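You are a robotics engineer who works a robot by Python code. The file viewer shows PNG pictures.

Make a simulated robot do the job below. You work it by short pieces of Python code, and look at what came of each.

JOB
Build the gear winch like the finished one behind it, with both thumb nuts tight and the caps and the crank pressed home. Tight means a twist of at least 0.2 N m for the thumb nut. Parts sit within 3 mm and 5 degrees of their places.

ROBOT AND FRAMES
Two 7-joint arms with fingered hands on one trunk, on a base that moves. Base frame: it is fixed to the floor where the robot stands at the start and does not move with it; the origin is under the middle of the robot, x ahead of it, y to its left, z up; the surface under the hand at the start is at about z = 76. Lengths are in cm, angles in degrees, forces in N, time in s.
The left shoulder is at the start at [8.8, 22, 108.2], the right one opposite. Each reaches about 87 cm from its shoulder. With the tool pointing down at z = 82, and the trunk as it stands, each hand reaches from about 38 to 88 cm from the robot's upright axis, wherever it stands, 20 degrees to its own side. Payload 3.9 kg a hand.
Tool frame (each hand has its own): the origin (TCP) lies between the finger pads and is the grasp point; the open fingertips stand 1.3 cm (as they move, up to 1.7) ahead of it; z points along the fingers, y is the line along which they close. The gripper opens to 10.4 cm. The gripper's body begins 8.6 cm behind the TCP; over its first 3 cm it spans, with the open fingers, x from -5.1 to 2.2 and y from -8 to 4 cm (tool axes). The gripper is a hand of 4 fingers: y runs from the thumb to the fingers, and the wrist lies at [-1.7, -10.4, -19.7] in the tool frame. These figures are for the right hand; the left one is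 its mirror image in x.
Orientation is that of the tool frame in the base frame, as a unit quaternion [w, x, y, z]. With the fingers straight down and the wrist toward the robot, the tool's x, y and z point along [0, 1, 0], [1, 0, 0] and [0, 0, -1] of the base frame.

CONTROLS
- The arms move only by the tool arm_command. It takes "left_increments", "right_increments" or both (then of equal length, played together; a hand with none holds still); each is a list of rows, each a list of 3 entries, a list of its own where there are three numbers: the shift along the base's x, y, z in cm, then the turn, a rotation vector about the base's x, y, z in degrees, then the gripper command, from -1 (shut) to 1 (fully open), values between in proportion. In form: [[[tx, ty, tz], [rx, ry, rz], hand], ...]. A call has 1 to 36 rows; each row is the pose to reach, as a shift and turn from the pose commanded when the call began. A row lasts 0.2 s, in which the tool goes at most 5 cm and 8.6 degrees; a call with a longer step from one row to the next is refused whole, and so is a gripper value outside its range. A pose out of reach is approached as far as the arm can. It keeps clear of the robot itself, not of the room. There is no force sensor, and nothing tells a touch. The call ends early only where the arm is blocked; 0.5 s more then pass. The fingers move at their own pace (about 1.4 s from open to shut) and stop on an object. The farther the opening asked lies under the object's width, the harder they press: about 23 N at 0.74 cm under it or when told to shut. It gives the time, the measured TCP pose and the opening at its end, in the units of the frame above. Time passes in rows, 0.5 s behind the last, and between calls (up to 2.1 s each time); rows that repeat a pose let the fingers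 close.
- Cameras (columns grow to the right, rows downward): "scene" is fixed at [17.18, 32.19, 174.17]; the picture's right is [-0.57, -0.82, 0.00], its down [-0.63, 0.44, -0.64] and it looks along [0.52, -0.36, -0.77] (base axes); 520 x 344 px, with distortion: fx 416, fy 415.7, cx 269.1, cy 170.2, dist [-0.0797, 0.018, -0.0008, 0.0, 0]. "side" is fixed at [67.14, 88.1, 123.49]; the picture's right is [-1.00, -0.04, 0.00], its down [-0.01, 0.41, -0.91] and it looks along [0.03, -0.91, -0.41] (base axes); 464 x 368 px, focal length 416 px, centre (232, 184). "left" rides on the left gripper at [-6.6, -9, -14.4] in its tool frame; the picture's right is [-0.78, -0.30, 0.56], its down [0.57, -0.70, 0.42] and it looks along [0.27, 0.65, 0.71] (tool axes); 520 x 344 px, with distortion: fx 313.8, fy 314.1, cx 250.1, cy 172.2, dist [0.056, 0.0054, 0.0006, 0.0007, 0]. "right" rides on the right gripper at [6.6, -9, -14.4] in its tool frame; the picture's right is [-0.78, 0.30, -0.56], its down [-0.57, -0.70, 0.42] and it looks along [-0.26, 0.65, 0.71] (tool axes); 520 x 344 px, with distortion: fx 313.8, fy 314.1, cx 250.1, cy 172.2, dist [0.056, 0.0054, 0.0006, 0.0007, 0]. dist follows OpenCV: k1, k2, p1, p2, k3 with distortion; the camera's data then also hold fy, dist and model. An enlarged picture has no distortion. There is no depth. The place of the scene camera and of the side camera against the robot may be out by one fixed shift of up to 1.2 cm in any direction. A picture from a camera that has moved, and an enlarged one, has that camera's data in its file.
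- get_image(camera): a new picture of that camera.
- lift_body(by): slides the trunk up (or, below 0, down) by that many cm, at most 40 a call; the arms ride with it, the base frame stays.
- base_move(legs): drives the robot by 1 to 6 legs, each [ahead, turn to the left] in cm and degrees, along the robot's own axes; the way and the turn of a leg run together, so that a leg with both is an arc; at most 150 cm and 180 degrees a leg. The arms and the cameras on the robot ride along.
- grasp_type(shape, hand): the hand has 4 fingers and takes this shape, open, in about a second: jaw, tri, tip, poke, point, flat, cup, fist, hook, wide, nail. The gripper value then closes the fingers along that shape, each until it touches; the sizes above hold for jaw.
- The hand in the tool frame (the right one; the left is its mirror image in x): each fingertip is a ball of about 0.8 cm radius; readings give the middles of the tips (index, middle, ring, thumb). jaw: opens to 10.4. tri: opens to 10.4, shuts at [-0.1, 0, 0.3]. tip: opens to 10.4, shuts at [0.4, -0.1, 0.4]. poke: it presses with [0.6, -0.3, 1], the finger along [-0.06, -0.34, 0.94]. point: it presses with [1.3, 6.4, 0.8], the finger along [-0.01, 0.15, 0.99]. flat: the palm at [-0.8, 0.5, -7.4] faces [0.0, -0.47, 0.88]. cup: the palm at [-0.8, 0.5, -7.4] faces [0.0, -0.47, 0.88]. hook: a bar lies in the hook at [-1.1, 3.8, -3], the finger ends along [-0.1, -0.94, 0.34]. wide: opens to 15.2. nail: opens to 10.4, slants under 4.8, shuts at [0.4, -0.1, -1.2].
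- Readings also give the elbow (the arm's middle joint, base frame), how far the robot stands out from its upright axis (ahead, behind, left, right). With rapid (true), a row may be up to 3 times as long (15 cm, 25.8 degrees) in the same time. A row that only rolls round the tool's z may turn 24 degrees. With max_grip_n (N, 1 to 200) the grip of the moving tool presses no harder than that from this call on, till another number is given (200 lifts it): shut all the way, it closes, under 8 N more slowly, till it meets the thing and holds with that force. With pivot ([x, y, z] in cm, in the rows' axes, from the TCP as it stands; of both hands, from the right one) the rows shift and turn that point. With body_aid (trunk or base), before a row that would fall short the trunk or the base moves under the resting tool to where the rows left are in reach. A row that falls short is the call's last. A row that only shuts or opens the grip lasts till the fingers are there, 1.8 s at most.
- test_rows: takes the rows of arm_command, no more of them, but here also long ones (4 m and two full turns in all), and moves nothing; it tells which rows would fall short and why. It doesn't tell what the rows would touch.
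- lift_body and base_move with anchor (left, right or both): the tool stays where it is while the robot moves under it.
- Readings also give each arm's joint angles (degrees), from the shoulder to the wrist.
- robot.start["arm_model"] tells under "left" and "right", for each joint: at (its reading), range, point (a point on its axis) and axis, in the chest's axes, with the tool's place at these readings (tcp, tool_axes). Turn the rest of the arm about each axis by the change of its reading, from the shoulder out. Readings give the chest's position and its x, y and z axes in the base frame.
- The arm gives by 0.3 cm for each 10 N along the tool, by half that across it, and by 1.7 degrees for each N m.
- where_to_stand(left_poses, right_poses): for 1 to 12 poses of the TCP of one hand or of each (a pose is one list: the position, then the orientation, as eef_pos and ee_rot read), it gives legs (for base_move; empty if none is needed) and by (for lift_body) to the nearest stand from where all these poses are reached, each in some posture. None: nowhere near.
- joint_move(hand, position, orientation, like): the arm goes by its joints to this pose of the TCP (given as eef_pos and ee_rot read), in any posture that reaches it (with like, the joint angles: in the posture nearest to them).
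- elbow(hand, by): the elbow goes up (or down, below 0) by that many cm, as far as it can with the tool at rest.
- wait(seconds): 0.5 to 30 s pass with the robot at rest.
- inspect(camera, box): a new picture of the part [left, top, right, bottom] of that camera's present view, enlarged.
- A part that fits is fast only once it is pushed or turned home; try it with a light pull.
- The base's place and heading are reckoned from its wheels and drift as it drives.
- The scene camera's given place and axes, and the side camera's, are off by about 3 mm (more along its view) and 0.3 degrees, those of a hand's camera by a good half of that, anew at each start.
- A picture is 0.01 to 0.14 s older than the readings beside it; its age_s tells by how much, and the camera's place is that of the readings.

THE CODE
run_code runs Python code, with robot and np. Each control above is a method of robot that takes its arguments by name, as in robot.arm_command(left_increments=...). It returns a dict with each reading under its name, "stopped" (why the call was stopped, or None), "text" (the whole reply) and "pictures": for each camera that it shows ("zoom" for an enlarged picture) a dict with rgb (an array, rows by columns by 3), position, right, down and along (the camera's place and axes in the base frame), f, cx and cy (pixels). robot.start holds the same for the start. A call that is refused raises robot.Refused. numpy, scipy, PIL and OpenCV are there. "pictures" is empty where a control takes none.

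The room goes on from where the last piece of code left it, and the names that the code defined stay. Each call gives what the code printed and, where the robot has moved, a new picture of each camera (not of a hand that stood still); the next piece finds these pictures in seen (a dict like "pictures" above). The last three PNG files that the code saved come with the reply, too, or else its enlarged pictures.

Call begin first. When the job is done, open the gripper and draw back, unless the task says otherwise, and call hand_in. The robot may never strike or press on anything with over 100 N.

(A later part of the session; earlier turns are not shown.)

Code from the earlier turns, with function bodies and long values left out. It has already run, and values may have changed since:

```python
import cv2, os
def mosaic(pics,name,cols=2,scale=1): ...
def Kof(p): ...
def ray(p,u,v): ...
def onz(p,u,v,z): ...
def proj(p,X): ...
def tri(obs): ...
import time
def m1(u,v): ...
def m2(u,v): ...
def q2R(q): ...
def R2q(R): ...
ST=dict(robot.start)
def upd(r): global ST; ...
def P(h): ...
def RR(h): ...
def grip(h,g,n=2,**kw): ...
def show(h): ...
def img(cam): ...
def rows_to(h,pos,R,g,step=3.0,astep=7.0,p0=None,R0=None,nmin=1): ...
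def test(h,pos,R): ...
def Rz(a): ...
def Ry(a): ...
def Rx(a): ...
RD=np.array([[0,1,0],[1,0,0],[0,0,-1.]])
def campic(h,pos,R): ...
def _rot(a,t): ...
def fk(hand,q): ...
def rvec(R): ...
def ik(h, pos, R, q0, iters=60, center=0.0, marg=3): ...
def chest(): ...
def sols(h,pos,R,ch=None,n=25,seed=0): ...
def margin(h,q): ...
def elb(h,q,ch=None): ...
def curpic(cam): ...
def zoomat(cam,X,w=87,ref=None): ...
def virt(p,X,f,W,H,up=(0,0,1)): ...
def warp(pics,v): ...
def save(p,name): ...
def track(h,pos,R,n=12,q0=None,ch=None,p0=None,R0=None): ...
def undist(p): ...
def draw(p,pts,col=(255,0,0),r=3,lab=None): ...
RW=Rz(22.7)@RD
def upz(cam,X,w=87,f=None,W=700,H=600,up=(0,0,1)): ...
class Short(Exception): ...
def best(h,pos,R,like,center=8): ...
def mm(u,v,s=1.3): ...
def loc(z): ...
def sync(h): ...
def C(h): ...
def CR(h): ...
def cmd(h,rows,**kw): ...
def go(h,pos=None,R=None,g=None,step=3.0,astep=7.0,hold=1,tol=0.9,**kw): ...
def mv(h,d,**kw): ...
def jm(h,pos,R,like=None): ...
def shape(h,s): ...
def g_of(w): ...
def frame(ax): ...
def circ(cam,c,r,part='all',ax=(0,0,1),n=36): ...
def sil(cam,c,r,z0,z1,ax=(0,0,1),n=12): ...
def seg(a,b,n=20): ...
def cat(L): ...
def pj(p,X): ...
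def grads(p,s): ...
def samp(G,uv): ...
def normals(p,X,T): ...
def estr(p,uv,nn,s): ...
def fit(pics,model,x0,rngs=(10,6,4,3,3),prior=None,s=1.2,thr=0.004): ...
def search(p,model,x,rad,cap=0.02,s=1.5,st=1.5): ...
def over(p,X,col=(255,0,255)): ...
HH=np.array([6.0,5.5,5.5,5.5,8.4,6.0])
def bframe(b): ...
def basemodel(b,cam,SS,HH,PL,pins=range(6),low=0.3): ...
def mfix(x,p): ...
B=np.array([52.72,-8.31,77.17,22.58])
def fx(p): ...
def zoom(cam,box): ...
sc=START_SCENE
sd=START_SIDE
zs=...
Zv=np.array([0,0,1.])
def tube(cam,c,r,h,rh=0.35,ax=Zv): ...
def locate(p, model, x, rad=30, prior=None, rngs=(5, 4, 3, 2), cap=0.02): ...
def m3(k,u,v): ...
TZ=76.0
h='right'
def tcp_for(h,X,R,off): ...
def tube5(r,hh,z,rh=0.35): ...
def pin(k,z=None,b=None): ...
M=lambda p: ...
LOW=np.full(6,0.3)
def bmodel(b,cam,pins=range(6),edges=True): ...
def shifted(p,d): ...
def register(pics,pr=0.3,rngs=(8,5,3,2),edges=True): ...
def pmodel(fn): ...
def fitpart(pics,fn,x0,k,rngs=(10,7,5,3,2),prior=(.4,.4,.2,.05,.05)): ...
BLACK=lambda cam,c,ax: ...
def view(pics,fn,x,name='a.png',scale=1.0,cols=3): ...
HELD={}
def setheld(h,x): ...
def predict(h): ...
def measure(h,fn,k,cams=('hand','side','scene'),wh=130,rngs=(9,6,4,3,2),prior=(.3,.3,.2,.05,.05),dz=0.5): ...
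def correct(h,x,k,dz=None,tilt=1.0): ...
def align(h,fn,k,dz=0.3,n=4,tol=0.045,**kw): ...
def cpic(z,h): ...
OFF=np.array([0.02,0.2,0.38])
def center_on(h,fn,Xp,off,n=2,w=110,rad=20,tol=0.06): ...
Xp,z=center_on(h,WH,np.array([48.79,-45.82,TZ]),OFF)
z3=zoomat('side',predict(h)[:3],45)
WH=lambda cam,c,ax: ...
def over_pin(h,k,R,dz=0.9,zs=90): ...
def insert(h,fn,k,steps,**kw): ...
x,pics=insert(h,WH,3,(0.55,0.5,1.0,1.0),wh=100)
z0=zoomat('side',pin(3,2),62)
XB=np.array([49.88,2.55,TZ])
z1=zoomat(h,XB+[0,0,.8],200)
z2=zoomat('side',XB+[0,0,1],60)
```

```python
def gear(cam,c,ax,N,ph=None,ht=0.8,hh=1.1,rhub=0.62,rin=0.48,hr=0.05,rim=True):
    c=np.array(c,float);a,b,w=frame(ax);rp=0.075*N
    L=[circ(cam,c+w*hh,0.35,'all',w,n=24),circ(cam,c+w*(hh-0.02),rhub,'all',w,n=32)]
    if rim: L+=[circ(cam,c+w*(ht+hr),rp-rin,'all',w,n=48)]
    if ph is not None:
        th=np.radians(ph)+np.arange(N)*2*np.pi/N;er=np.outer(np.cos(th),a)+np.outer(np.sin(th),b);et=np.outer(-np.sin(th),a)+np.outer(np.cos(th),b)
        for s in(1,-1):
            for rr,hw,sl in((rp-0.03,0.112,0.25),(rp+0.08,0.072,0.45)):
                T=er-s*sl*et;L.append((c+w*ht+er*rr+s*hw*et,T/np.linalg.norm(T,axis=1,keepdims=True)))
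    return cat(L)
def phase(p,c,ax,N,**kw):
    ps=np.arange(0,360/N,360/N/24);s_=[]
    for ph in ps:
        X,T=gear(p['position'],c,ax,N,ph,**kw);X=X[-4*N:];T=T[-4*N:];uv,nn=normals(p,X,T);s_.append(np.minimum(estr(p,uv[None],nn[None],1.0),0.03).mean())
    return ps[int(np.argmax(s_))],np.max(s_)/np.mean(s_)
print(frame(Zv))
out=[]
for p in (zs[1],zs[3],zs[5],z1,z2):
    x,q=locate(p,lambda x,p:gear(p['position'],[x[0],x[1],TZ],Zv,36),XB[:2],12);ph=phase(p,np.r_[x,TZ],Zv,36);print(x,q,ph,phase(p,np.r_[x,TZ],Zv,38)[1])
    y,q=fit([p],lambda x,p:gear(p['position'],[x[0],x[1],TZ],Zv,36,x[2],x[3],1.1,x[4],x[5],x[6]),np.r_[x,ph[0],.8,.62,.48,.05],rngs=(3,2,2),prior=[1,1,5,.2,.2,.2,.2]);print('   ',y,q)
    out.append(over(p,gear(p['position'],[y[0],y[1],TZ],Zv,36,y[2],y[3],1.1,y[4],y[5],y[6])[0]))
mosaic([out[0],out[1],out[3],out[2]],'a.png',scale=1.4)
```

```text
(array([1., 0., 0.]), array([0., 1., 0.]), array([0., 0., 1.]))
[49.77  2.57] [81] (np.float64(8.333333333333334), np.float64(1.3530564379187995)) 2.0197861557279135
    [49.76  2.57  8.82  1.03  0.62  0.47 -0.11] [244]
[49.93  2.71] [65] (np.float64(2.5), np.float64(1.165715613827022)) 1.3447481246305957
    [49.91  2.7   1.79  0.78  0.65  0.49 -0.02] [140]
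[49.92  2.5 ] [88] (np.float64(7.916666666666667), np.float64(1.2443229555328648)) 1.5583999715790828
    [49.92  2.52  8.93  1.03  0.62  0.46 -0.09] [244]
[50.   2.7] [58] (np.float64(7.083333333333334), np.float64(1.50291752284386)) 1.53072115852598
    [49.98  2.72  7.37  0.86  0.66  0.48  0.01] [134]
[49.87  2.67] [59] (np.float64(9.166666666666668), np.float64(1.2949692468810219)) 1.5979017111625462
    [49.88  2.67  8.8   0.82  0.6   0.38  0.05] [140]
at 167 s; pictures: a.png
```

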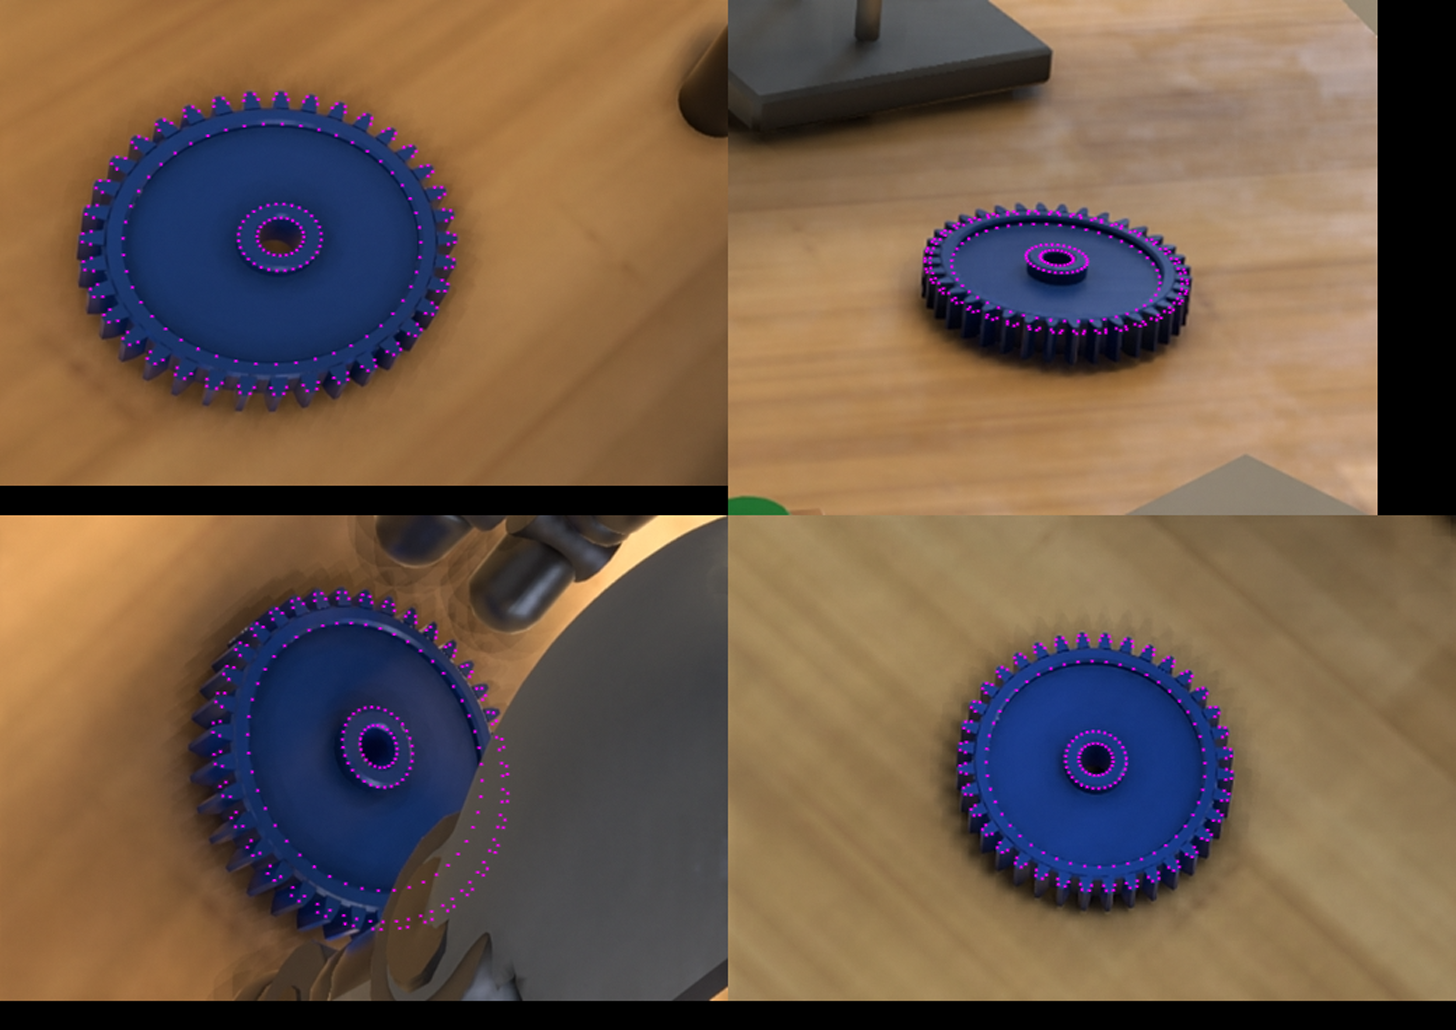

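```python
def polar(p,c,rs,nth=1440,ax=Zv):
    a,b,w=frame(ax);th=np.arange(nth)*2*np.pi/nth;X=np.array(c)+rs[:,None,None]*(np.cos(th)[None,:,None]*a+np.sin(th)[None,:,None]*b)
    uv=pj(p,X.reshape(-1,3)).reshape(len(rs),nth,2);return samp(p['rgb'],uv)
def ortho(p,c,half=3.4,ppc=80):
    o=np.arange(-half,half,1/ppc);X=np.array(c)+np.stack([-o[:,None]+0*o[None],-o[None]+0*o[:,None],0*o[None]+0*o[:,None]],-1)
    return samp(p['rgb'],pj(p,X.reshape(-1,3)).reshape(len(o),len(o),2))
for p,c in((zs[1],(49.76,2.57)),(zs[5],(49.92,2.52))):
    I=polar(p,[*c,77.0],np.arange(2.6,2.8,.02)).astype(float);f=np.abs(np.fft.rfft((I[...,2]-I[...,0]).mean(0)));k=np.argsort(-f[10:80])[:3]+10;print(k,f[k])
zS=zs[3]
big=warp([zS],virt(zS,[49.9,2.55,76.5],14000,1100,600));big=draw(big,[[49.9+dx,2.55,76+dz] for dx in(-2.9,0,2.9) for dz in(0,.5,1.0)]+[[49.9,2.55+2.9,76+dz] for dz in(0,.5,1.0)],r=2)
mosaic([big['rgb'],cv2.resize(polar(zs[5],[49.92,2.52,76.9],np.arange(3.2,0,-.01)),(1100,320))],'a.png',cols=1)
```

```text
[36 37 35] [36499.03 11486.45 11468.78]
[36 37 38] [42717.56  9855.84  5533.99]
at 167 s; pictures: a.png
```

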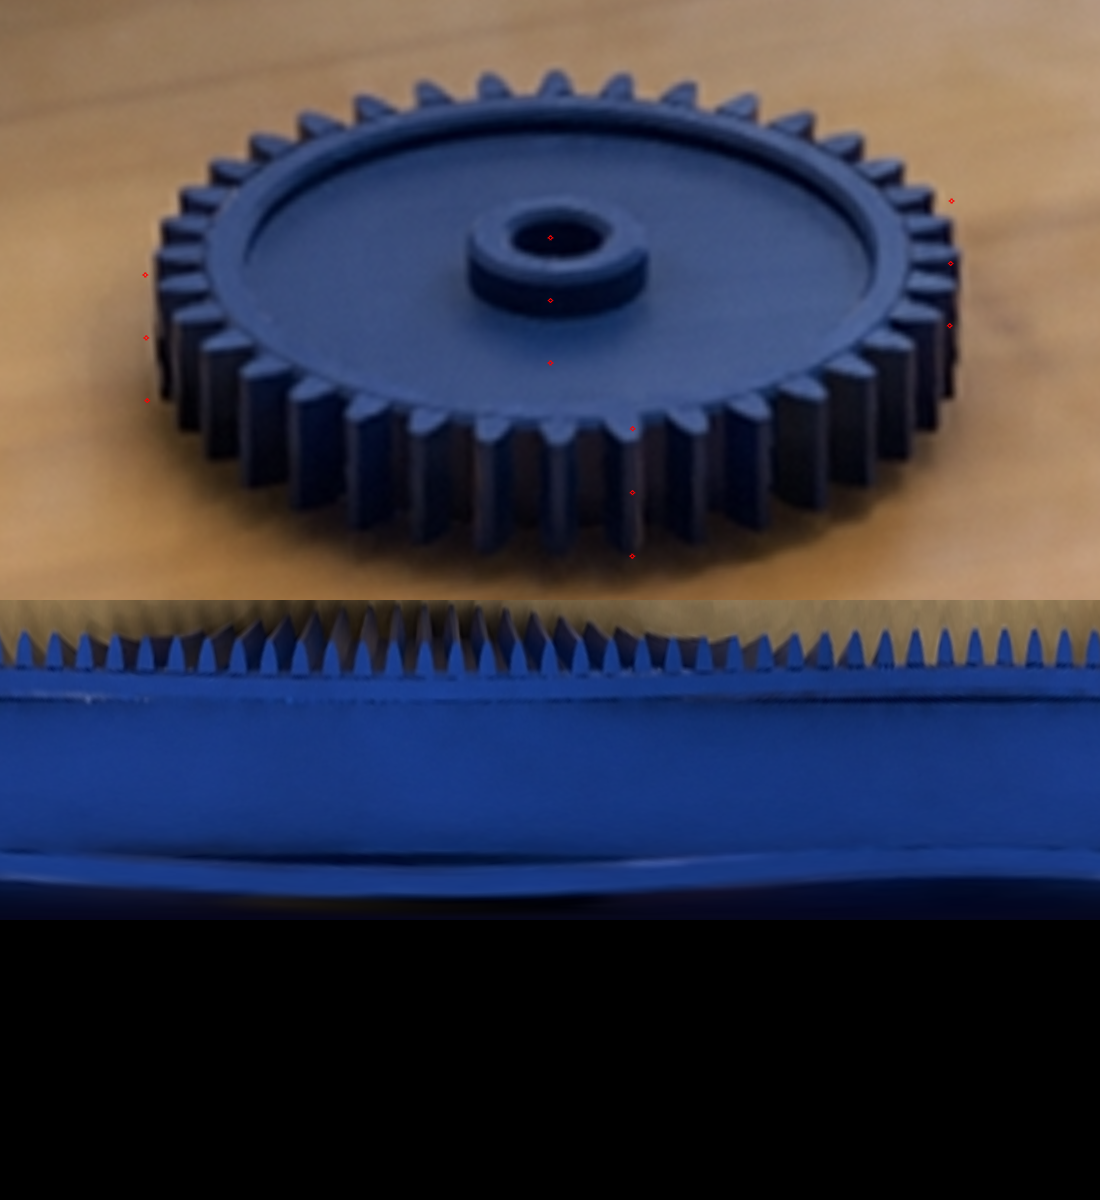

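```python
def G(N,rim=True):
    f=lambda cam,c,ax,ph=None:gear(cam,c,ax,N,ph,0.9,1.08,0.62,0.47,0.0,rim)
    f.N=N;return f
BLUE=G(36)
mv(h,[0,0,77.5-C(h)[2]]);Xp,z=center_on(h,BLUE,np.array([49.95,2.65,TZ]),[-0.1,0.1,.38],w=190,rad=14);mv(h,[0,0,-0.1]);print(P(h))
r=grip(h,g_of(6.2),1,max_grip_n=6);r=grip(h,-1,4,max_grip_n=6);print(ST['right_opening'],ST['right_fingertips'])
setheld(h,np.r_[Xp,0,0]);z1=zoomat(h,Xp+[0,0,.8],190)
mv(h,[0,0,2.4],step=0.8);print(ST['right_opening'],ST['right_fingertips']);z2=zoomat(h,predict(h)[:3]+[0,0,.8],190);z3=zoomat('side',predict(h)[:3],55)
mosaic([z1,z2,z3],'a.png',cols=3)
```

```text
part [50.05  2.62] [68] off [0.11 0.29]
 part [50.06  2.65] [70] off [0.02 0.02]
[49.99  2.61 77.36]
4.48 [[0.97, 3.04, 0.36], [-1.11, 3.04, 0.45], [-3.04, -0.73, -6.05], [0.0, -3.2, 0.29]]
4.53 [[1.0, 3.04, 0.42], [-1.08, 2.85, 0.43], [-3.05, -0.5, -6.43], [0.0, -3.2, 0.29]]
at 173 s; pictures: scene, right, side, a.png
```

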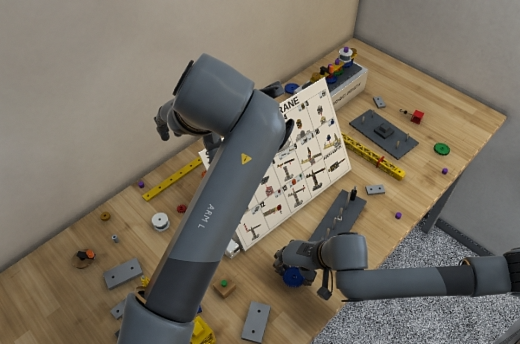

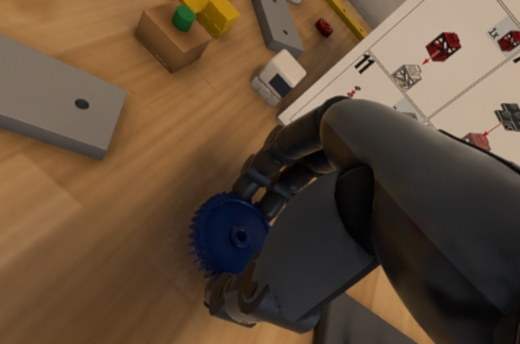

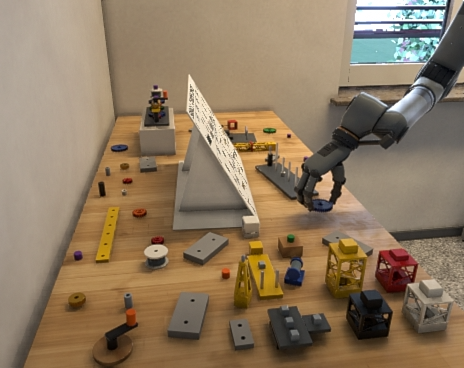

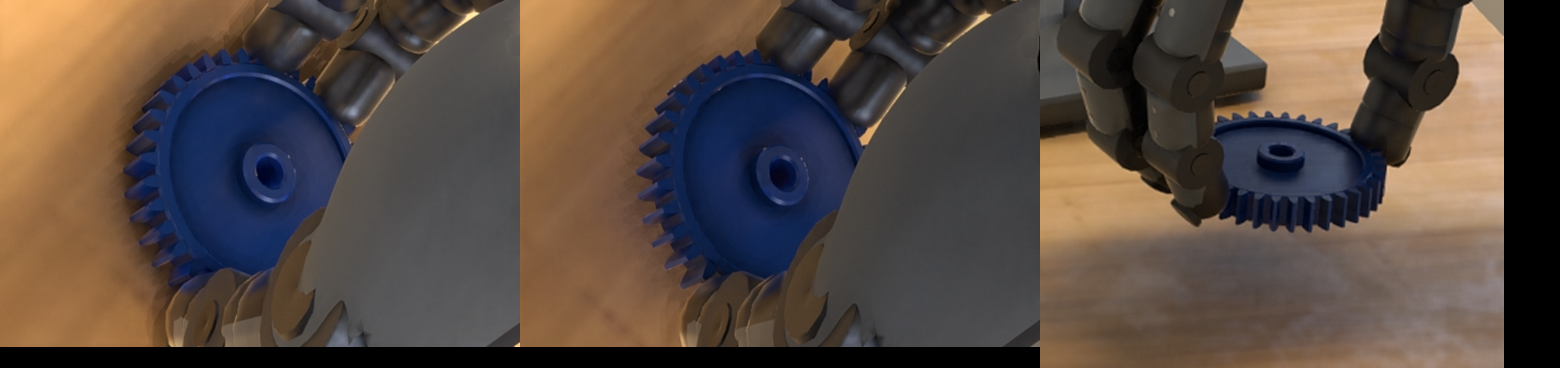

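```python
PH={}
def getphase(pics,fn,c,ax):
    N=fn.N;ps=np.arange(0,360/N,360/N/24);s_=np.zeros(len(ps))
    for p in pics:
        for i,ph in enumerate(ps):
            X,T=fn(p['position'],c,ax,ph);X=X[-4*N:];T=T[-4*N:];uv,nn=normals(p,X,T);s_[i]+=np.minimum(estr(p,uv[None],nn[None],1.0),0.03).mean()
    return ps[int(np.argmax(s_))],s_.max()/s_.mean()
def fitpart(pics,fn,x0,k,rngs=(10,7,5,3,2),prior=(.4,.4,.2,.05,.05)):
    x,q=fit(pics,pmodel(fn),x0,rngs=rngs,prior=prior);ex=''
    if hasattr(fn,'N'):
        ph,sc_=getphase(pics,fn,x[:3],np.array([x[3],x[4],1.]))
        y,q=fit(pics,lambda x,p:fn(p['position'],x[:3],np.array([x[3],x[4],1.]),x[5]),np.r_[x,ph],rngs=(3,2,2),prior=list(prior)+[3]);x=y[:5];PH['last']=y[5];ex=f'phase {y[5]:.1f} ({sc_:.2f})'
    print('part-pin',x[:3]-pin(k),'tilt',np.degrees(x[3:5]).round(1),'inl',q,ex);return x
def view(pics,fn,x,name='a.png',scale=1.0,cols=3):
    ex=(PH['last'],) if hasattr(fn,'N') else ()
    mosaic([over(p,cat([fn(p['position'],x[:3],np.array([x[3],x[4],1.]),*ex),bmodel(B,p['position'])])[0]) for p in pics],name,cols=cols,scale=scale)
over_pin(h,2,RW)
x,pics=measure(h,BLUE,2,wh=190,rngs=(9,6,4,3,2));view(pics,BLUE,x)
```

```text
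part-pin [-0.15 -0.06  0.89] tilt [-0.3 -1.3] inl [96, 143, 164] phase 8.2 (1.41)
at 178 s; pictures: scene, right, side, a.png
```

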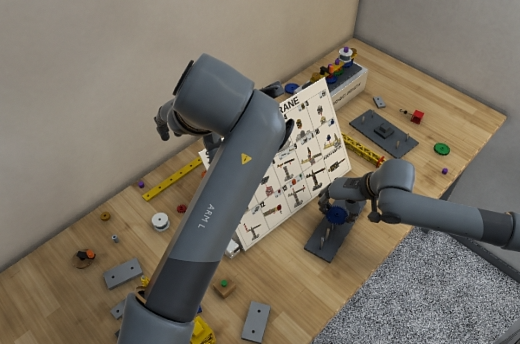

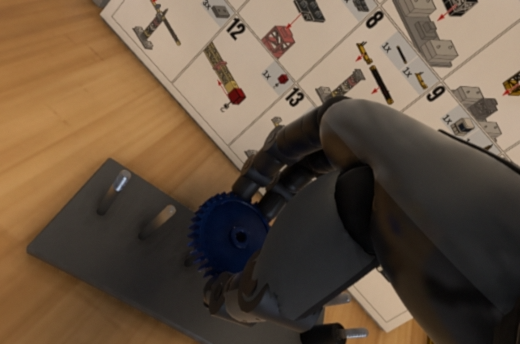

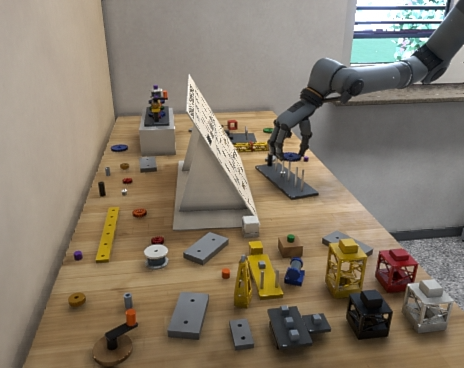

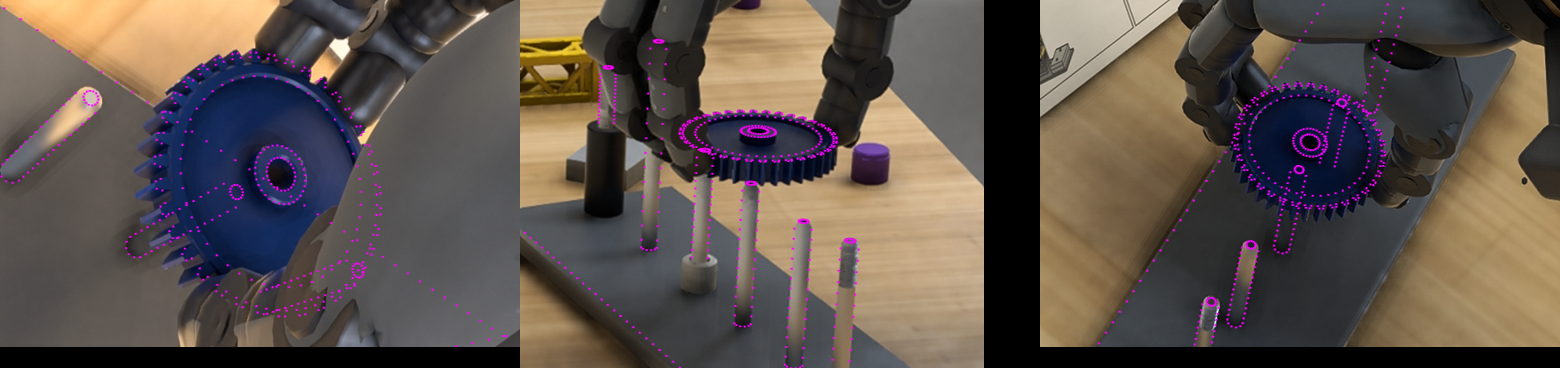

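```python
correct(h,x,2,0.3);x,pics=align(h,BLUE,2,wh=190)
x,pics=insert(h,BLUE,2,(0.55,0.5,1.5,1.3,1.2),wh=190)
grip(h,g_of(7.0),3);mv(h,[0,0,10],step=2);LOW[2]=1.2
go(h,[50,-32,92],RW)
z0=zoomat('side',pin(2,2),62);z1=zoomat('scene',pin(2,1),70)
x=fitpart([z0,z1],BLUE,np.r_[pin(2,0),0,0],2,rngs=(4,3,2));view([z0,z1],BLUE,x,cols=2,scale=1.3)
```

```text
reg [([0.11, 0.09, -0.27], [54, 99]), ([0.01, 0.17, 0.01], [154]), ([0.05, -0.07, 0.01], [93])]
part-pin [0.02 0.03 0.32] tilt [-0.4  0.4] inl [81, 142, 170] phase 7.4 (1.45)
part-pin [-0.03 -0.   -0.24] tilt [-0.3 -1.4] inl [126, 87, 143] phase 7.3 (1.26)
part-pin [-0.04 -0.01 -0.77] tilt [0.1 0.3] inl [88, 151, 180] phase 7.7 (1.36)
part-pin [-0.06 -0.02 -2.28] tilt [0.8 0.5] inl [95, 112, 175] phase 7.7 (1.36)
part-pin [ 0.03  0.   -3.53] tilt [0.7 0.5] inl [98, 119, 146] phase 7.8 (1.47)
part-pin [-0.05  0.07 -4.78] tilt [1.  0.9] inl [81, 108, 142] phase 8.3 (1.41)
part-pin [-0.02  0.08 -5.46] tilt [-0.7 -0.2] inl [142, 117] phase 6.0 (1.26)
at 189 s; pictures: scene, right, side, a.png
```

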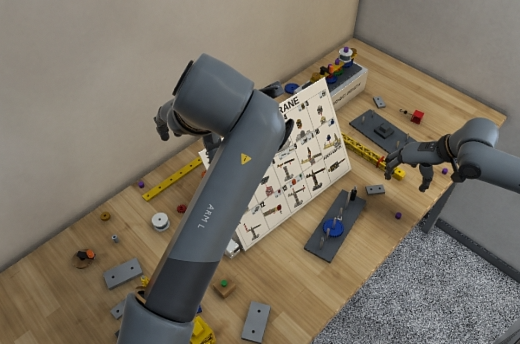

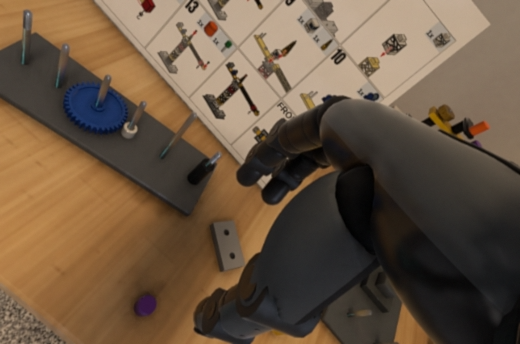

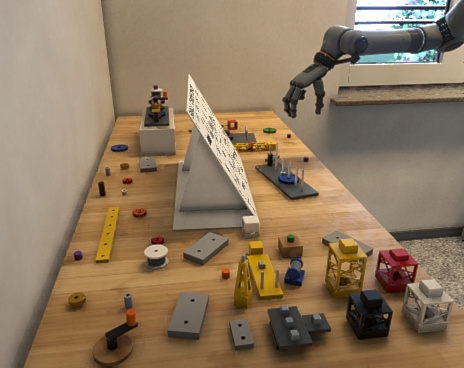

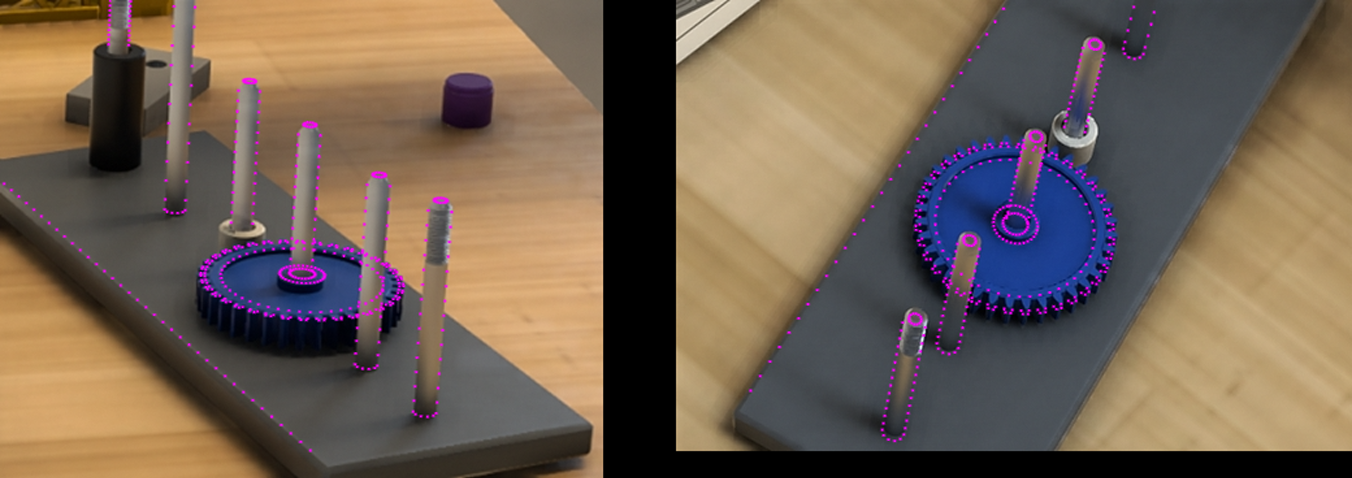

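```python
R=Rz(7)@RD
go(h,[56,-2,96],R,g=g_of(2.6),hold=2)
z=zoomat('side',[52,-2,106],150);V=warp([z],virt(z,[52,-2,106],2600,1100,900))
pts=[P(h)+RR(h)@np.array([0,y,-zz]) for y in(-16,-12,-8,-4,-2,0,2,4,6) for zz in(0,2,4,6,8,12,16,20,24)]
V=draw(V,pts,r=1.5,lab=[f'{y},{zz}' for y in(-16,-12,-8,-4,-2,0,2,4,6) for zz in(0,2,4,6,8,12,16,20,24)]);save(V,'a.png')
za=zoom('side',[55,140,185,243]);zb=zoom('side',[20,215,185,346]);mosaic([za,zb],'b.png',scale=1.6)
```

```text
at 192 s; pictures: scene, right, side, a.png, b.png
```

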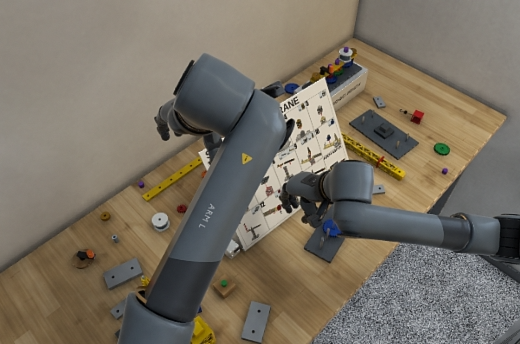

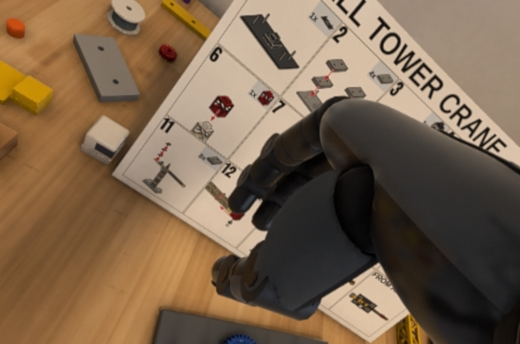

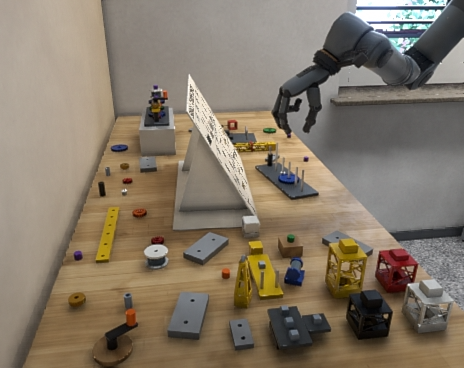

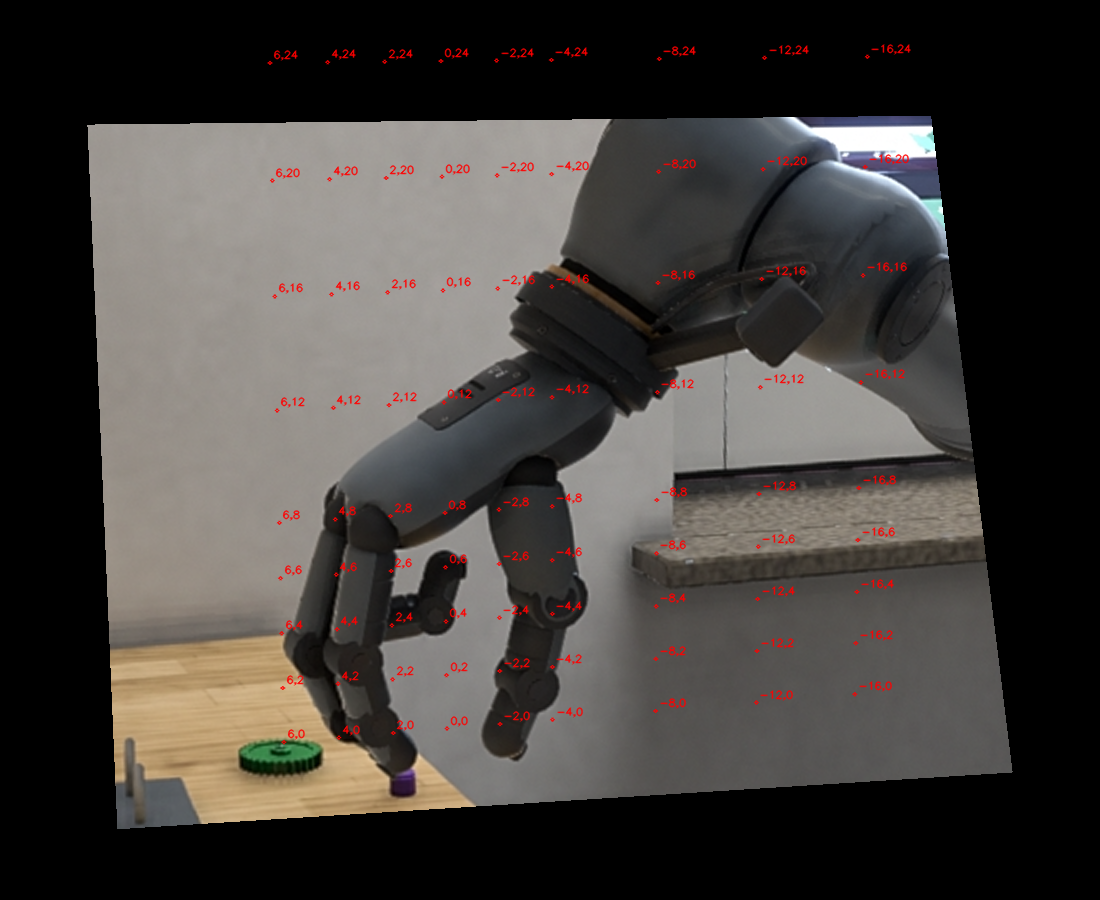

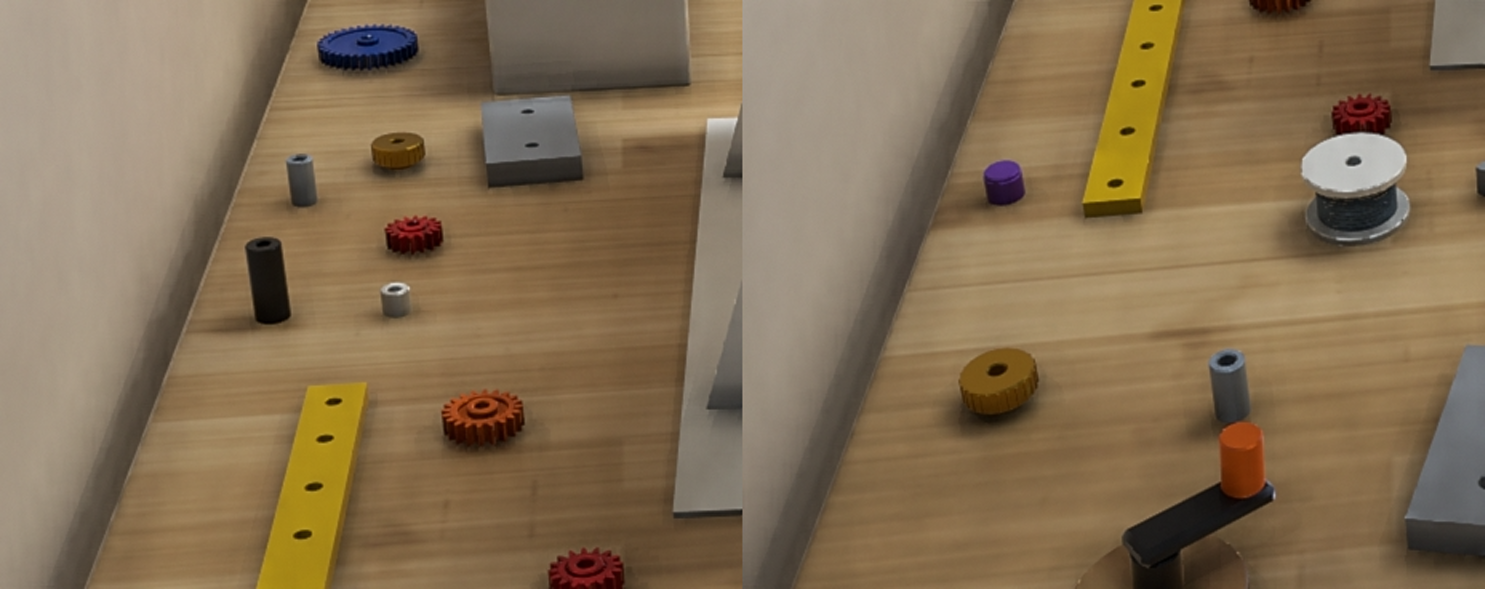

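```python
zc1=zoom('scene',[320,0,410,60]);zc2=zoom('side',[60,40,180,135])
mosaic([zc1,zc2],'a.png',scale=1.5)
def ma(u,v): return (za,(u+.5)/1.6-.5,(v+.5)/1.6-.5) if u<742 else (zb,(u-742.4+.5)/1.6-.5,(v+.5)/1.6-.5)
E=np.array([onz(*ma(u,v),TZ) for u,v in((306,2),(196,300),(90,588),(1013,2),(905,290),(795,588))]);print(E)
d=np.linalg.svd(E-E.mean(0))[2][0];tT=d*np.sign(d[1]);tT[2]=0;nT=np.array([tT[1],-tT[0],0]);ANG=np.degrees(np.arctan2(nT[1],nT[0]));print(ANG,E@nT)
def nt(X): return np.array([np.dot(X[:2],nT[:2]),np.dot(X[:2],tT[:2])])
def xy(n,t,z=0): return nT*n+tT*t+Zv*z
FAR={}
for n,(u,v,z) in dict(blueB=(367,38,1.08),nutB=(398,140,1.35),grey2=(300,158,2.3),red2=(414,223,1.08),black2=(264,244,3.55),white2=(395,289,1.12),orange=(481,405,1.08),brA=(333,401,.8),brB=(1115,183,.8),red1=(586,564,1.08),capL=(1002,169,1.4),drum=(1353,160,2.9),nutL=(997,369,1.35),grey1=(1227,359,2.3),knob=(1241,433,5)).items():
    X=onz(*ma(u,v),TZ+z);X[2]=TZ;FAR[n]=X;print(n,X,nt(X))
for n,(u,v,z) in dict(boxa=(497,92,0),boxb=(690,83,0),pl1=(489,186,0),pl2=(582,179,0),pl3=(482,101,1.2),ft1=(707,119,.2),ft2=(674,513,.2)).items(): print(n,nt(onz(*ma(u,v),TZ+z)))
print(nt(np.array([78.24,9.73])),nt(np.array([83.5,-31.56])),nt(np.array([69.3,-33.9])),nt(np.array([63.4,9.8])),[nt(pin(k)) for k in(0,5)])
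print('front',[nt(onz(sc,u,v,TZ)) for u,v in((507,117),(318,340))])
```

```text
[[115.92 -50.83  76.  ]
 [107.71  -8.01  76.  ]
 [103.07  16.16  76.  ]
 [105.51   4.37  76.  ]
 [100.96  28.31  76.  ]
 [ 97.94  43.84  76.  ]]
10.739267667856277 [104.42 104.33 104.28 104.48 104.46 104.4 ]
blueB [109.2  -41.16  76.  ] [ 99.62 -60.79]
nutB [102.82 -24.6   76.  ] [ 96.43 -43.33]
grey2 [106.27 -19.64  76.  ] [100.75 -39.1 ]
red2 [ 99.34 -14.62  76.  ] [ 94.87 -32.88]
black2 [103.61  -6.48  76.  ] [100.59 -25.67]
white2 [98.2  -7.15 76.  ] [ 95.14 -25.33]
orange [91.69  3.64 76.  ] [ 90.77 -13.51]
brA [98.01  2.99 76.  ] [ 96.85 -15.33]
brB [94.47 21.69 76.  ] [96.85  3.71]
red1 [84.99 15.6  76.  ] [86.41 -0.51]
capL [99.3 21.7 76. ] [101.61   2.81]
drum [83.78 22.71 76.  ] [86.54  6.71]
nutL [94.63 34.54 76.  ] [99.41 16.3 ]
grey1 [85.93 34.83 76.  ] [90.92 18.2 ]
knob [83.36 41.69 76.  ] [89.67 25.43]
boxa [ 91.97 -53.48]
boxb [ 81.24 -53.32]
pl1 [ 91.76 -39.65]
pl2 [ 87.11 -39.88]
pl3 [ 92.46 -48.89]
ft1 [ 80.5  -46.97]
ft2 [83.2  -5.17]
[78.68 -5.02] [ 76.16 -46.57] [ 61.77 -46.22] [64.12 -2.19] [array([ 50.25, -17.99]), array([ 54.17, -36.68])]
front [array([  36.81, -103.71]), array([35.66, -0.19])]
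at 192 s; pictures: a.png
```

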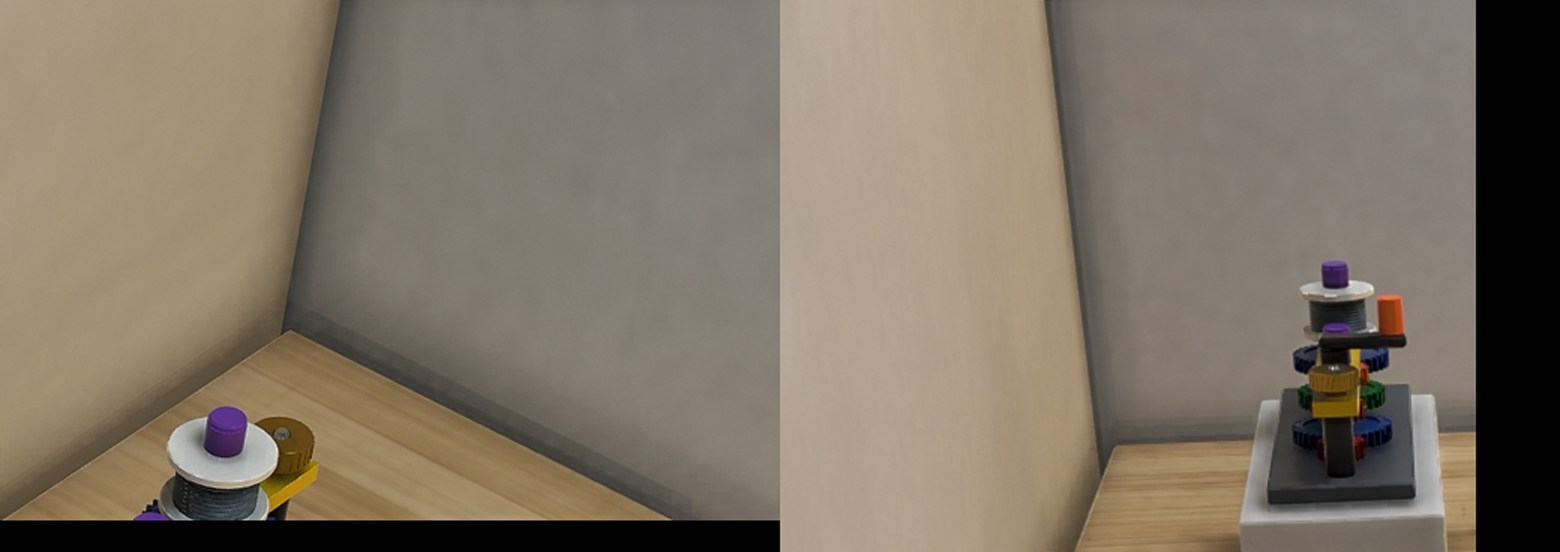

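```python
def vline(obs):
    A=[];b=[]
    for p,u,v in obs:
        o,d=ray(p,u,v);nn=np.array([-d[1],d[0]]);nn/=np.linalg.norm(nn);A.append(nn);b.append(nn@o[:2])
    return np.linalg.lstsq(np.array(A),np.array(b),rcond=None)[0]
W_=vline([(zc1,340/1.5,2/1.5),(zc1,283/1.5,328/1.5),(zc2,(1044-780)/1.5,2/1.5),(zc2,(1100-780)/1.5,470/1.5)]);print('wall corner',nt(W_))
print('table corner',nt(tri([(zc1,291/1.5,331/1.5),(zc2,(1114-780)/1.5,446/1.5)])[0]))
```

```text
wall corner [ 105.86 -106.04]
table corner [ 104.44 -104.55]
at 192 s; pictures: none, as the robot has not moved
```

```python
from scipy.spatial import cKDTree
WALL=105.85
def quad(a,b,c,d,st=0.8):
    a,b,c,d=[np.array(x,float) for x in(a,b,c,d)];n=int(np.linalg.norm(b-a)/st)+2;m=int(max(np.linalg.norm(d-a),np.linalg.norm(c-b))/st)+2
    s,t=np.meshgrid(np.linspace(0,1,n),np.linspace(0,1,m));s=s.reshape(-1,1);t=t.reshape(-1,1)
    return (a*(1-s)+b*s)*(1-t)+(d*(1-s)+c*s)*t
def boxpts(n0,n1,t0,t1,z1,z0=76):
    c=[(n0,t0),(n1,t0),(n1,t1),(n0,t1)];L=[quad(*[xy(*p,z1) for p in c])]
    for i in range(4): L.append(quad(xy(*c[i],z0),xy(*c[(i+1)%4],z0),xy(*c[(i+1)%4],z1),xy(*c[i],z1)))
    return np.vstack(L)
TL,TR,BR,BL,FL,FR=xy(78.9,-4.5,103.6),xy(76.4,-46.8,103.6),xy(61.7,-46.3,76),xy(64.2,-3.8,76),xy(83.2,-5.2,76),xy(80.5,-47,76)
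OB={'board':np.vstack([quad(TL,TR,BR,BL),quad(TL,TR,FR,FL),quad(TL,TL+.01,FL,BL),quad(TR,TR+.01,FR,BR)]),
    'box':np.vstack([boxpts(81,92.2,-80.5,-53.3,85),boxpts(83,89.7,-78,-56,95,85)]),'plate':boxpts(87,92.4,-49,-39.6,77.3)}
def cylpts(X,r,hh):
    th=np.linspace(0,6.283,16,endpoint=False);L=[]
    for z in np.linspace(0,hh,int(hh/0.6)+2): L.append(np.c_[X[0]+r*np.cos(th),X[1]+r*np.sin(th),np.full(16,X[2]+z)])
    L.append([[X[0],X[1],X[2]+hh]]);return np.vstack(L)
SZ=dict(blueB=(2.85,1.1),nutB=(1.4,1.4),grey2=(.65,2.3),red2=(1.35,1.1),black2=(.8,3.55),white2=(.65,1.15),orange=(1.65,1.1),red1=(1.35,1.1),capL=(.8,1.4),drum=(2.2,2.9),nutL=(1.4,1.4),grey1=(.65,2.3),knob=(.8,5.2))
for k,(r_,h_) in SZ.items(): OB[k]=cylpts(FAR[k],r_,h_)
OB['bridge']=boxpts(95.9,97.8,-16.6,5,76.8)
OB['peak']=cylpts(np.r_[onz(sd,243,305,76)],2.0,10);print(nt(OB['peak'].mean(0)))
for k,(u,v,hh) in dict(mastY=(345,288,9),mastR=(396,284,7),mastK=(368,328,7),mastW=(426,324,7),cab=(250,233,4.5),blk=(290,253,4)).items():
    X=onz(sd,u,v,76);OB[k]=cylpts(X,3.4 if 'mast' in k else 2.4,hh);print(k,nt(X))
def trees(): return {k:cKDTree(v) for k,v in OB.items()}
TR_=trees()
def handsph(h,w):
    s=w/2;e=s-1.3
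    S=[(.9,s+.8,.4,.85),(.9,s+1.4,-1,.85),(1,3.45+.55*e,-2.8,.95),(1.1,3.1+.3*e,-5.2,1),(1.2,2.8,-7.6,1.15),
       (-1.1,s+.8,.4,.85),(-1.1,s+2.2,-.4,.85),(-1.1,4.8+.5*e,-3.1,1),(-1.1,4+.25*e,-5.5,1),(-1.1,3.3,-8,1.15),
       (-3.3,2.8,-7.6,1.15),(-3.3,3.2,-5.6,1),(-3.2,3.3,-3.8,1),(-3,.3,-4,.85),(-3,-.7,-5.4,.85),
       (0,-s-.8,.3,.85),(0,-s-2,-1.5,.95),(0,-3.8-.45*e,-4.6,1.35),(0,-3.2,-7.5,1.6),
       (.4,.5,-9.5,2.1),(-3,.5,-9.5,2.1),(-.5,-3,-11.3,2.6),(-2.6,-3,-11.3,2.5),(-1.7,-5.2,-14,3.7),(-1.7,-8.6,-18,4.6),(7,-10,-15.3,2.3),(3.5,-8,-14.5,1.5)]
    S=np.array(S,float)
    if h=='left': S[:,0]*=-1
    return S
def armsph(h,q,ch,w=3,pose=None):
    c,Rc=ch;p,R,pts,axs=fk(h,q);p=c+Rc@p;R=Rc@R;pts=pts@Rc.T+c;axs=axs@Rc.T
    if pose: p,R=pose
    S=handsph(h,w);L=[np.c_[p+S[:,:3]@R.T,S[:,3]]]
    w5=pts[4]+axs[4]*((pts[5]-pts[4])@axs[4]);e5=pts[4]+axs[4]*((pts[3]-pts[4])@axs[4])
    for a,b,r,n in((pts[1],pts[3],5.8,8),(e5,w5,4.3,12),(w5,pts[5],4.8,3),(pts[3],pts[3],5.8,1)):
        L.append(np.c_[a+np.outer(np.linspace(0,1,n),b-a),np.full(n,r)])
    return np.vstack(L)
def clear(S,skip=()):
    d={'wall':float(np.min(WALL-S[:,:3]@nT-S[:,3]))}
    for k,t in TR_.items():
        if k not in skip: d[k]=float(np.min(t.query(S[:,:3])[0]-S[:,3]))
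    k=min(d,key=d.get);return round(d[k],1),k,round(d['board'],1),round(d['wall'],1)
def stand(n,t,phi,z): return xy(n,t,z),Rz(ANG+phi)
def TR3(yaw,pit=0,roll=0): return Rz(ANG+yaw)@Ry(-pit)@Rx(roll)@RD
def feas(h,X,R,ch,w,skip,n=6):
    out=[]
    for q in sols(h,X,R,ch,n=n):
        if margin(h,q)>8: out.append((clear(armsph(h,q,ch,w),skip),q.round(0).astype(int).tolist()))
    return sorted(out,key=lambda o:-min(o[0][2],8))
t0=time.time()
for st in [(22.5,0,-90,138),(22.5,-15,-90,138),(22.5,-15,-90,146),(22.5,-45,0,130)]:
    ch=stand(*st);print('stand',st)
    for name in('black2','grey2','white2','nutB'):
        for yaw in(-45,0,45):
            f=feas('left',FAR[name]+[0,0,1.6],TR3(yaw),ch,2.6,(name,))
            if f: print('  ',name,yaw,f[0])
print(time.time()-t0)
```

```text
[72.29 20.79]
mastY [53.86 19.14]
mastR [44.47 19.44]
mastK [54.17 28.85]
mastW [44.85 29.39]
cab [66.8  -1.62]
blk [60.38  7.12]
stand (22.5, 0, -90, 138)
   black2 0 ((-0.5, 'wall', 3.8, -0.5), [12, 57, -75, 10, -71, 17, -128])
   white2 -45 ((0.9, 'black2', 1.3, 5.1), [16, 70, -96, 34, -119, -16, -97])
   white2 0 ((0.4, 'black2', 1.1, 4.9), [17, 72, -82, 43, -118, 23, -72])
   white2 45 ((1.6, 'black2', 2.9, 6.6), [22, 55, -75, 11, -93, 50, -73])
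stand (22.5, -15, -90, 138)
   black2 -45 ((-0.3, 'wall', 1.5, -0.3), [-9, 44, 51, 24, 76, -36, -61])
   black2 0 ((-0.5, 'wall', 6.4, -0.5), [-9, 69, -67, 32, -80, 4, -116])
   black2 45 ((1.2, 'wall', 5.5, 1.2), [5, 59, -68, 11, -82, 39, -86])
   grey2 0 ((-0.7, 'wall', 4.9, -0.7), [10, 59, -72, 14, -76, 16, -125])
   white2 -45 ((0.9, 'black2', 1.3, 5.1), [-5, 72, -87, 37, -105, -29, -113])
   white2 0 ((0.4, 'black2', 1.1, 4.9), [13, 78, -118, 59, -22, -19, -143])
   white2 45 ((1.5, 'black2', 3.4, 6.6), [-1, 73, -65, 43, -102, 41, -58])
   nutB -45 ((1.5, 'plate', 3.7, 3.8), [23, 63, -110, 23, -125, -17, -80])
   nutB 0 ((1.0, 'plate', 3.4, 3.6), [19, 66, -82, 32, -105, 22, -88])
stand (22.5, -15, -90, 146)
   white2 0 ((0.5, 'black2', 0.9, 5.0), [-3, 52, -74, 15, -76, 1, -118])
stand (22.5, -45, 0, 130)
   white2 0 ((-3.3, 'board', -3.3, 4.9), [45, 8, -24, 27, 12, -32, 25])
6.197340250015259
at 192 s; pictures: none, as the robot has not moved
```

```python
OB['winch']=np.vstack([cylpts(pin(k,0),.8,HH[k]) for k in range(6)]);TR_=trees()
def bestyaw(h,X,ch,w,skip,yaws,pits=(0,),n=5):
    o=[]
    for yaw in yaws:
        for pit in pits:
            f=feas(h,X,TR3(yaw,pit),ch,w,skip,n)
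            if f: o.append((yaw,pit)+f[0])
    return o
ch=stand(22.3,-14,-90,135)
for nm,w,yaws in(('black2',2.6,(30,50,65)),('grey2',2.4,(30,50)),('red2',3.8,(0,30)),('orange',4.4,(0,40,70)),('red1',3.8,(40,70))):
    for o in bestyaw('left',FAR[nm]+[0,0,1.5],ch,w,(nm,),yaws): print(nm,o)
for n_,t_ in((42,-10),(50,-3),(57,-10),(42,-52)):
    for o in bestyaw('left',xy(n_,t_,77.5),ch,3,(),(-40,0,40,80)): print('stage',n_,t_,o)
ch=stand(22.3,-35,-90,135)
for o in bestyaw('left',FAR['blueB']+[0,0,1.5],ch,6.8,('blueB',),(-90,-75,-60,-45)): print('blueB',o)
```

```text
black2 (30, 0, (0.7, 'wall', 7.3, 0.7), [-1, 74, -67, 36, -95, 31, -79])
black2 (50, 0, (1.3, 'wall', 6.4, 1.3), [2, 67, -57, 22, -94, 46, -77])
black2 (65, 0, (0.4, 'board', 0.4, 0.9), [19, 42, 116, 30, 102, 56, -96])
grey2 (30, 0, (-0.6, 'board', -0.6, 0.5), [20, 64, -87, 39, 75, -40, 125])
red2 (0, 0, (1.3, 'board', 1.3, 4.9), [2, 82, -69, 60, -134, 24, -60])
red2 (30, 0, (2.1, 'board', 2.1, 6.1), [4, 77, -62, 51, -114, 43, -61])
orange (0, 0, (-3.9, 'board', -3.9, 8.8), [158, 139, 99, 58, -40, -24, -142])
orange (40, 0, (-2.2, 'board', -2.2, 10.5), [14, 85, -109, 68, -112, 22, -25])
orange (70, 0, (1.9, 'board', 1.9, 9.6), [11, 84, -108, 58, -63, 32, -48])
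red1 (40, 0, (-3.2, 'board', -3.2, 15.0), [-13, 84, -106, 80, -7, -24, -128])
red1 (70, 0, (-3.1, 'board', -3.1, 14.0), [-4, 84, -106, 65, -67, 16, -42])
stage 42 -10 (-40, 0, (5.0, 'winch', 16.8, 39.4), [-49, 45, -63, 115, 120, 79, -46])
stage 42 -10 (0, 0, (6.7, 'winch', 16.6, 51.3), [32, 15, -134, 101, -142, 94, 44])
stage 42 -10 (40, 0, (8.6, 'winch', 16.3, 43.9), [32, 31, -123, 105, -134, 78, 60])
stage 42 -10 (80, 0, (7.7, 'winch', 11.1, 35.6), [25, 50, -112, 108, -127, 58, 70])
stage 50 -3 (-40, 0, (8.1, 'blk', 9.7, 35.5), [-49, 56, -68, 110, 119, 77, -30])
stage 50 -3 (0, 0, (6.7, 'blk', 9.5, 37.1), [-50, 51, -57, 114, 144, 83, -14])
stage 50 -3 (40, 0, (6.2, 'blk', 10.7, 36.9), [19, 45, -123, 108, -151, 76, 58])
stage 50 -3 (80, 0, (5.9, 'winch', 10.2, 30.4), [14, 63, -111, 109, -138, 51, 65])
stage 57 -10 (-40, 0, (2.9, 'board', 2.9, 31.1), [-45, 67, -60, 116, 130, 70, -31])
stage 57 -10 (0, 0, (2.9, 'board', 2.9, 34.1), [-53, 58, -41, 118, 155, 75, -23])
stage 57 -10 (40, 0, (3.8, 'board', 3.8, 30.6), [22, 64, -116, 111, -150, 69, 41])
stage 57 -10 (80, 0, (4.9, 'board', 4.9, 27.3), [18, 75, -107, 107, -123, 47, 43])
stage 42 -52 (-40, 0, (14.1, 'winch', 15.9, 54.5), [-21, 5, -31, 92, -44, -67, 91])
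stage 42 -52 (0, 0, (13.2, 'winch', 15.2, 55.4), [-11, -6, -25, 80, -43, -90, 118])
stage 42 -52 (40, 0, (12.7, 'winch', 16.4, 46.7), [61, 31, -110, 66, -94, 78, 3])
stage 42 -52 (80, 0, (14.2, 'winch', 17.8, 43.7), [56, 36, -105, 59, -74, 74, 19])
blueB (-60, 0, (-1.8, 'box', 1.8, 0.8), [7, 61, -95, 24, 62, 31, 71])
blueB (-45, 0, (-0.6, 'board', -0.6, 0.3), [3, 34, 55, 41, 37, -38, -31])
at 192 s; pictures: none, as the robot has not moved
```

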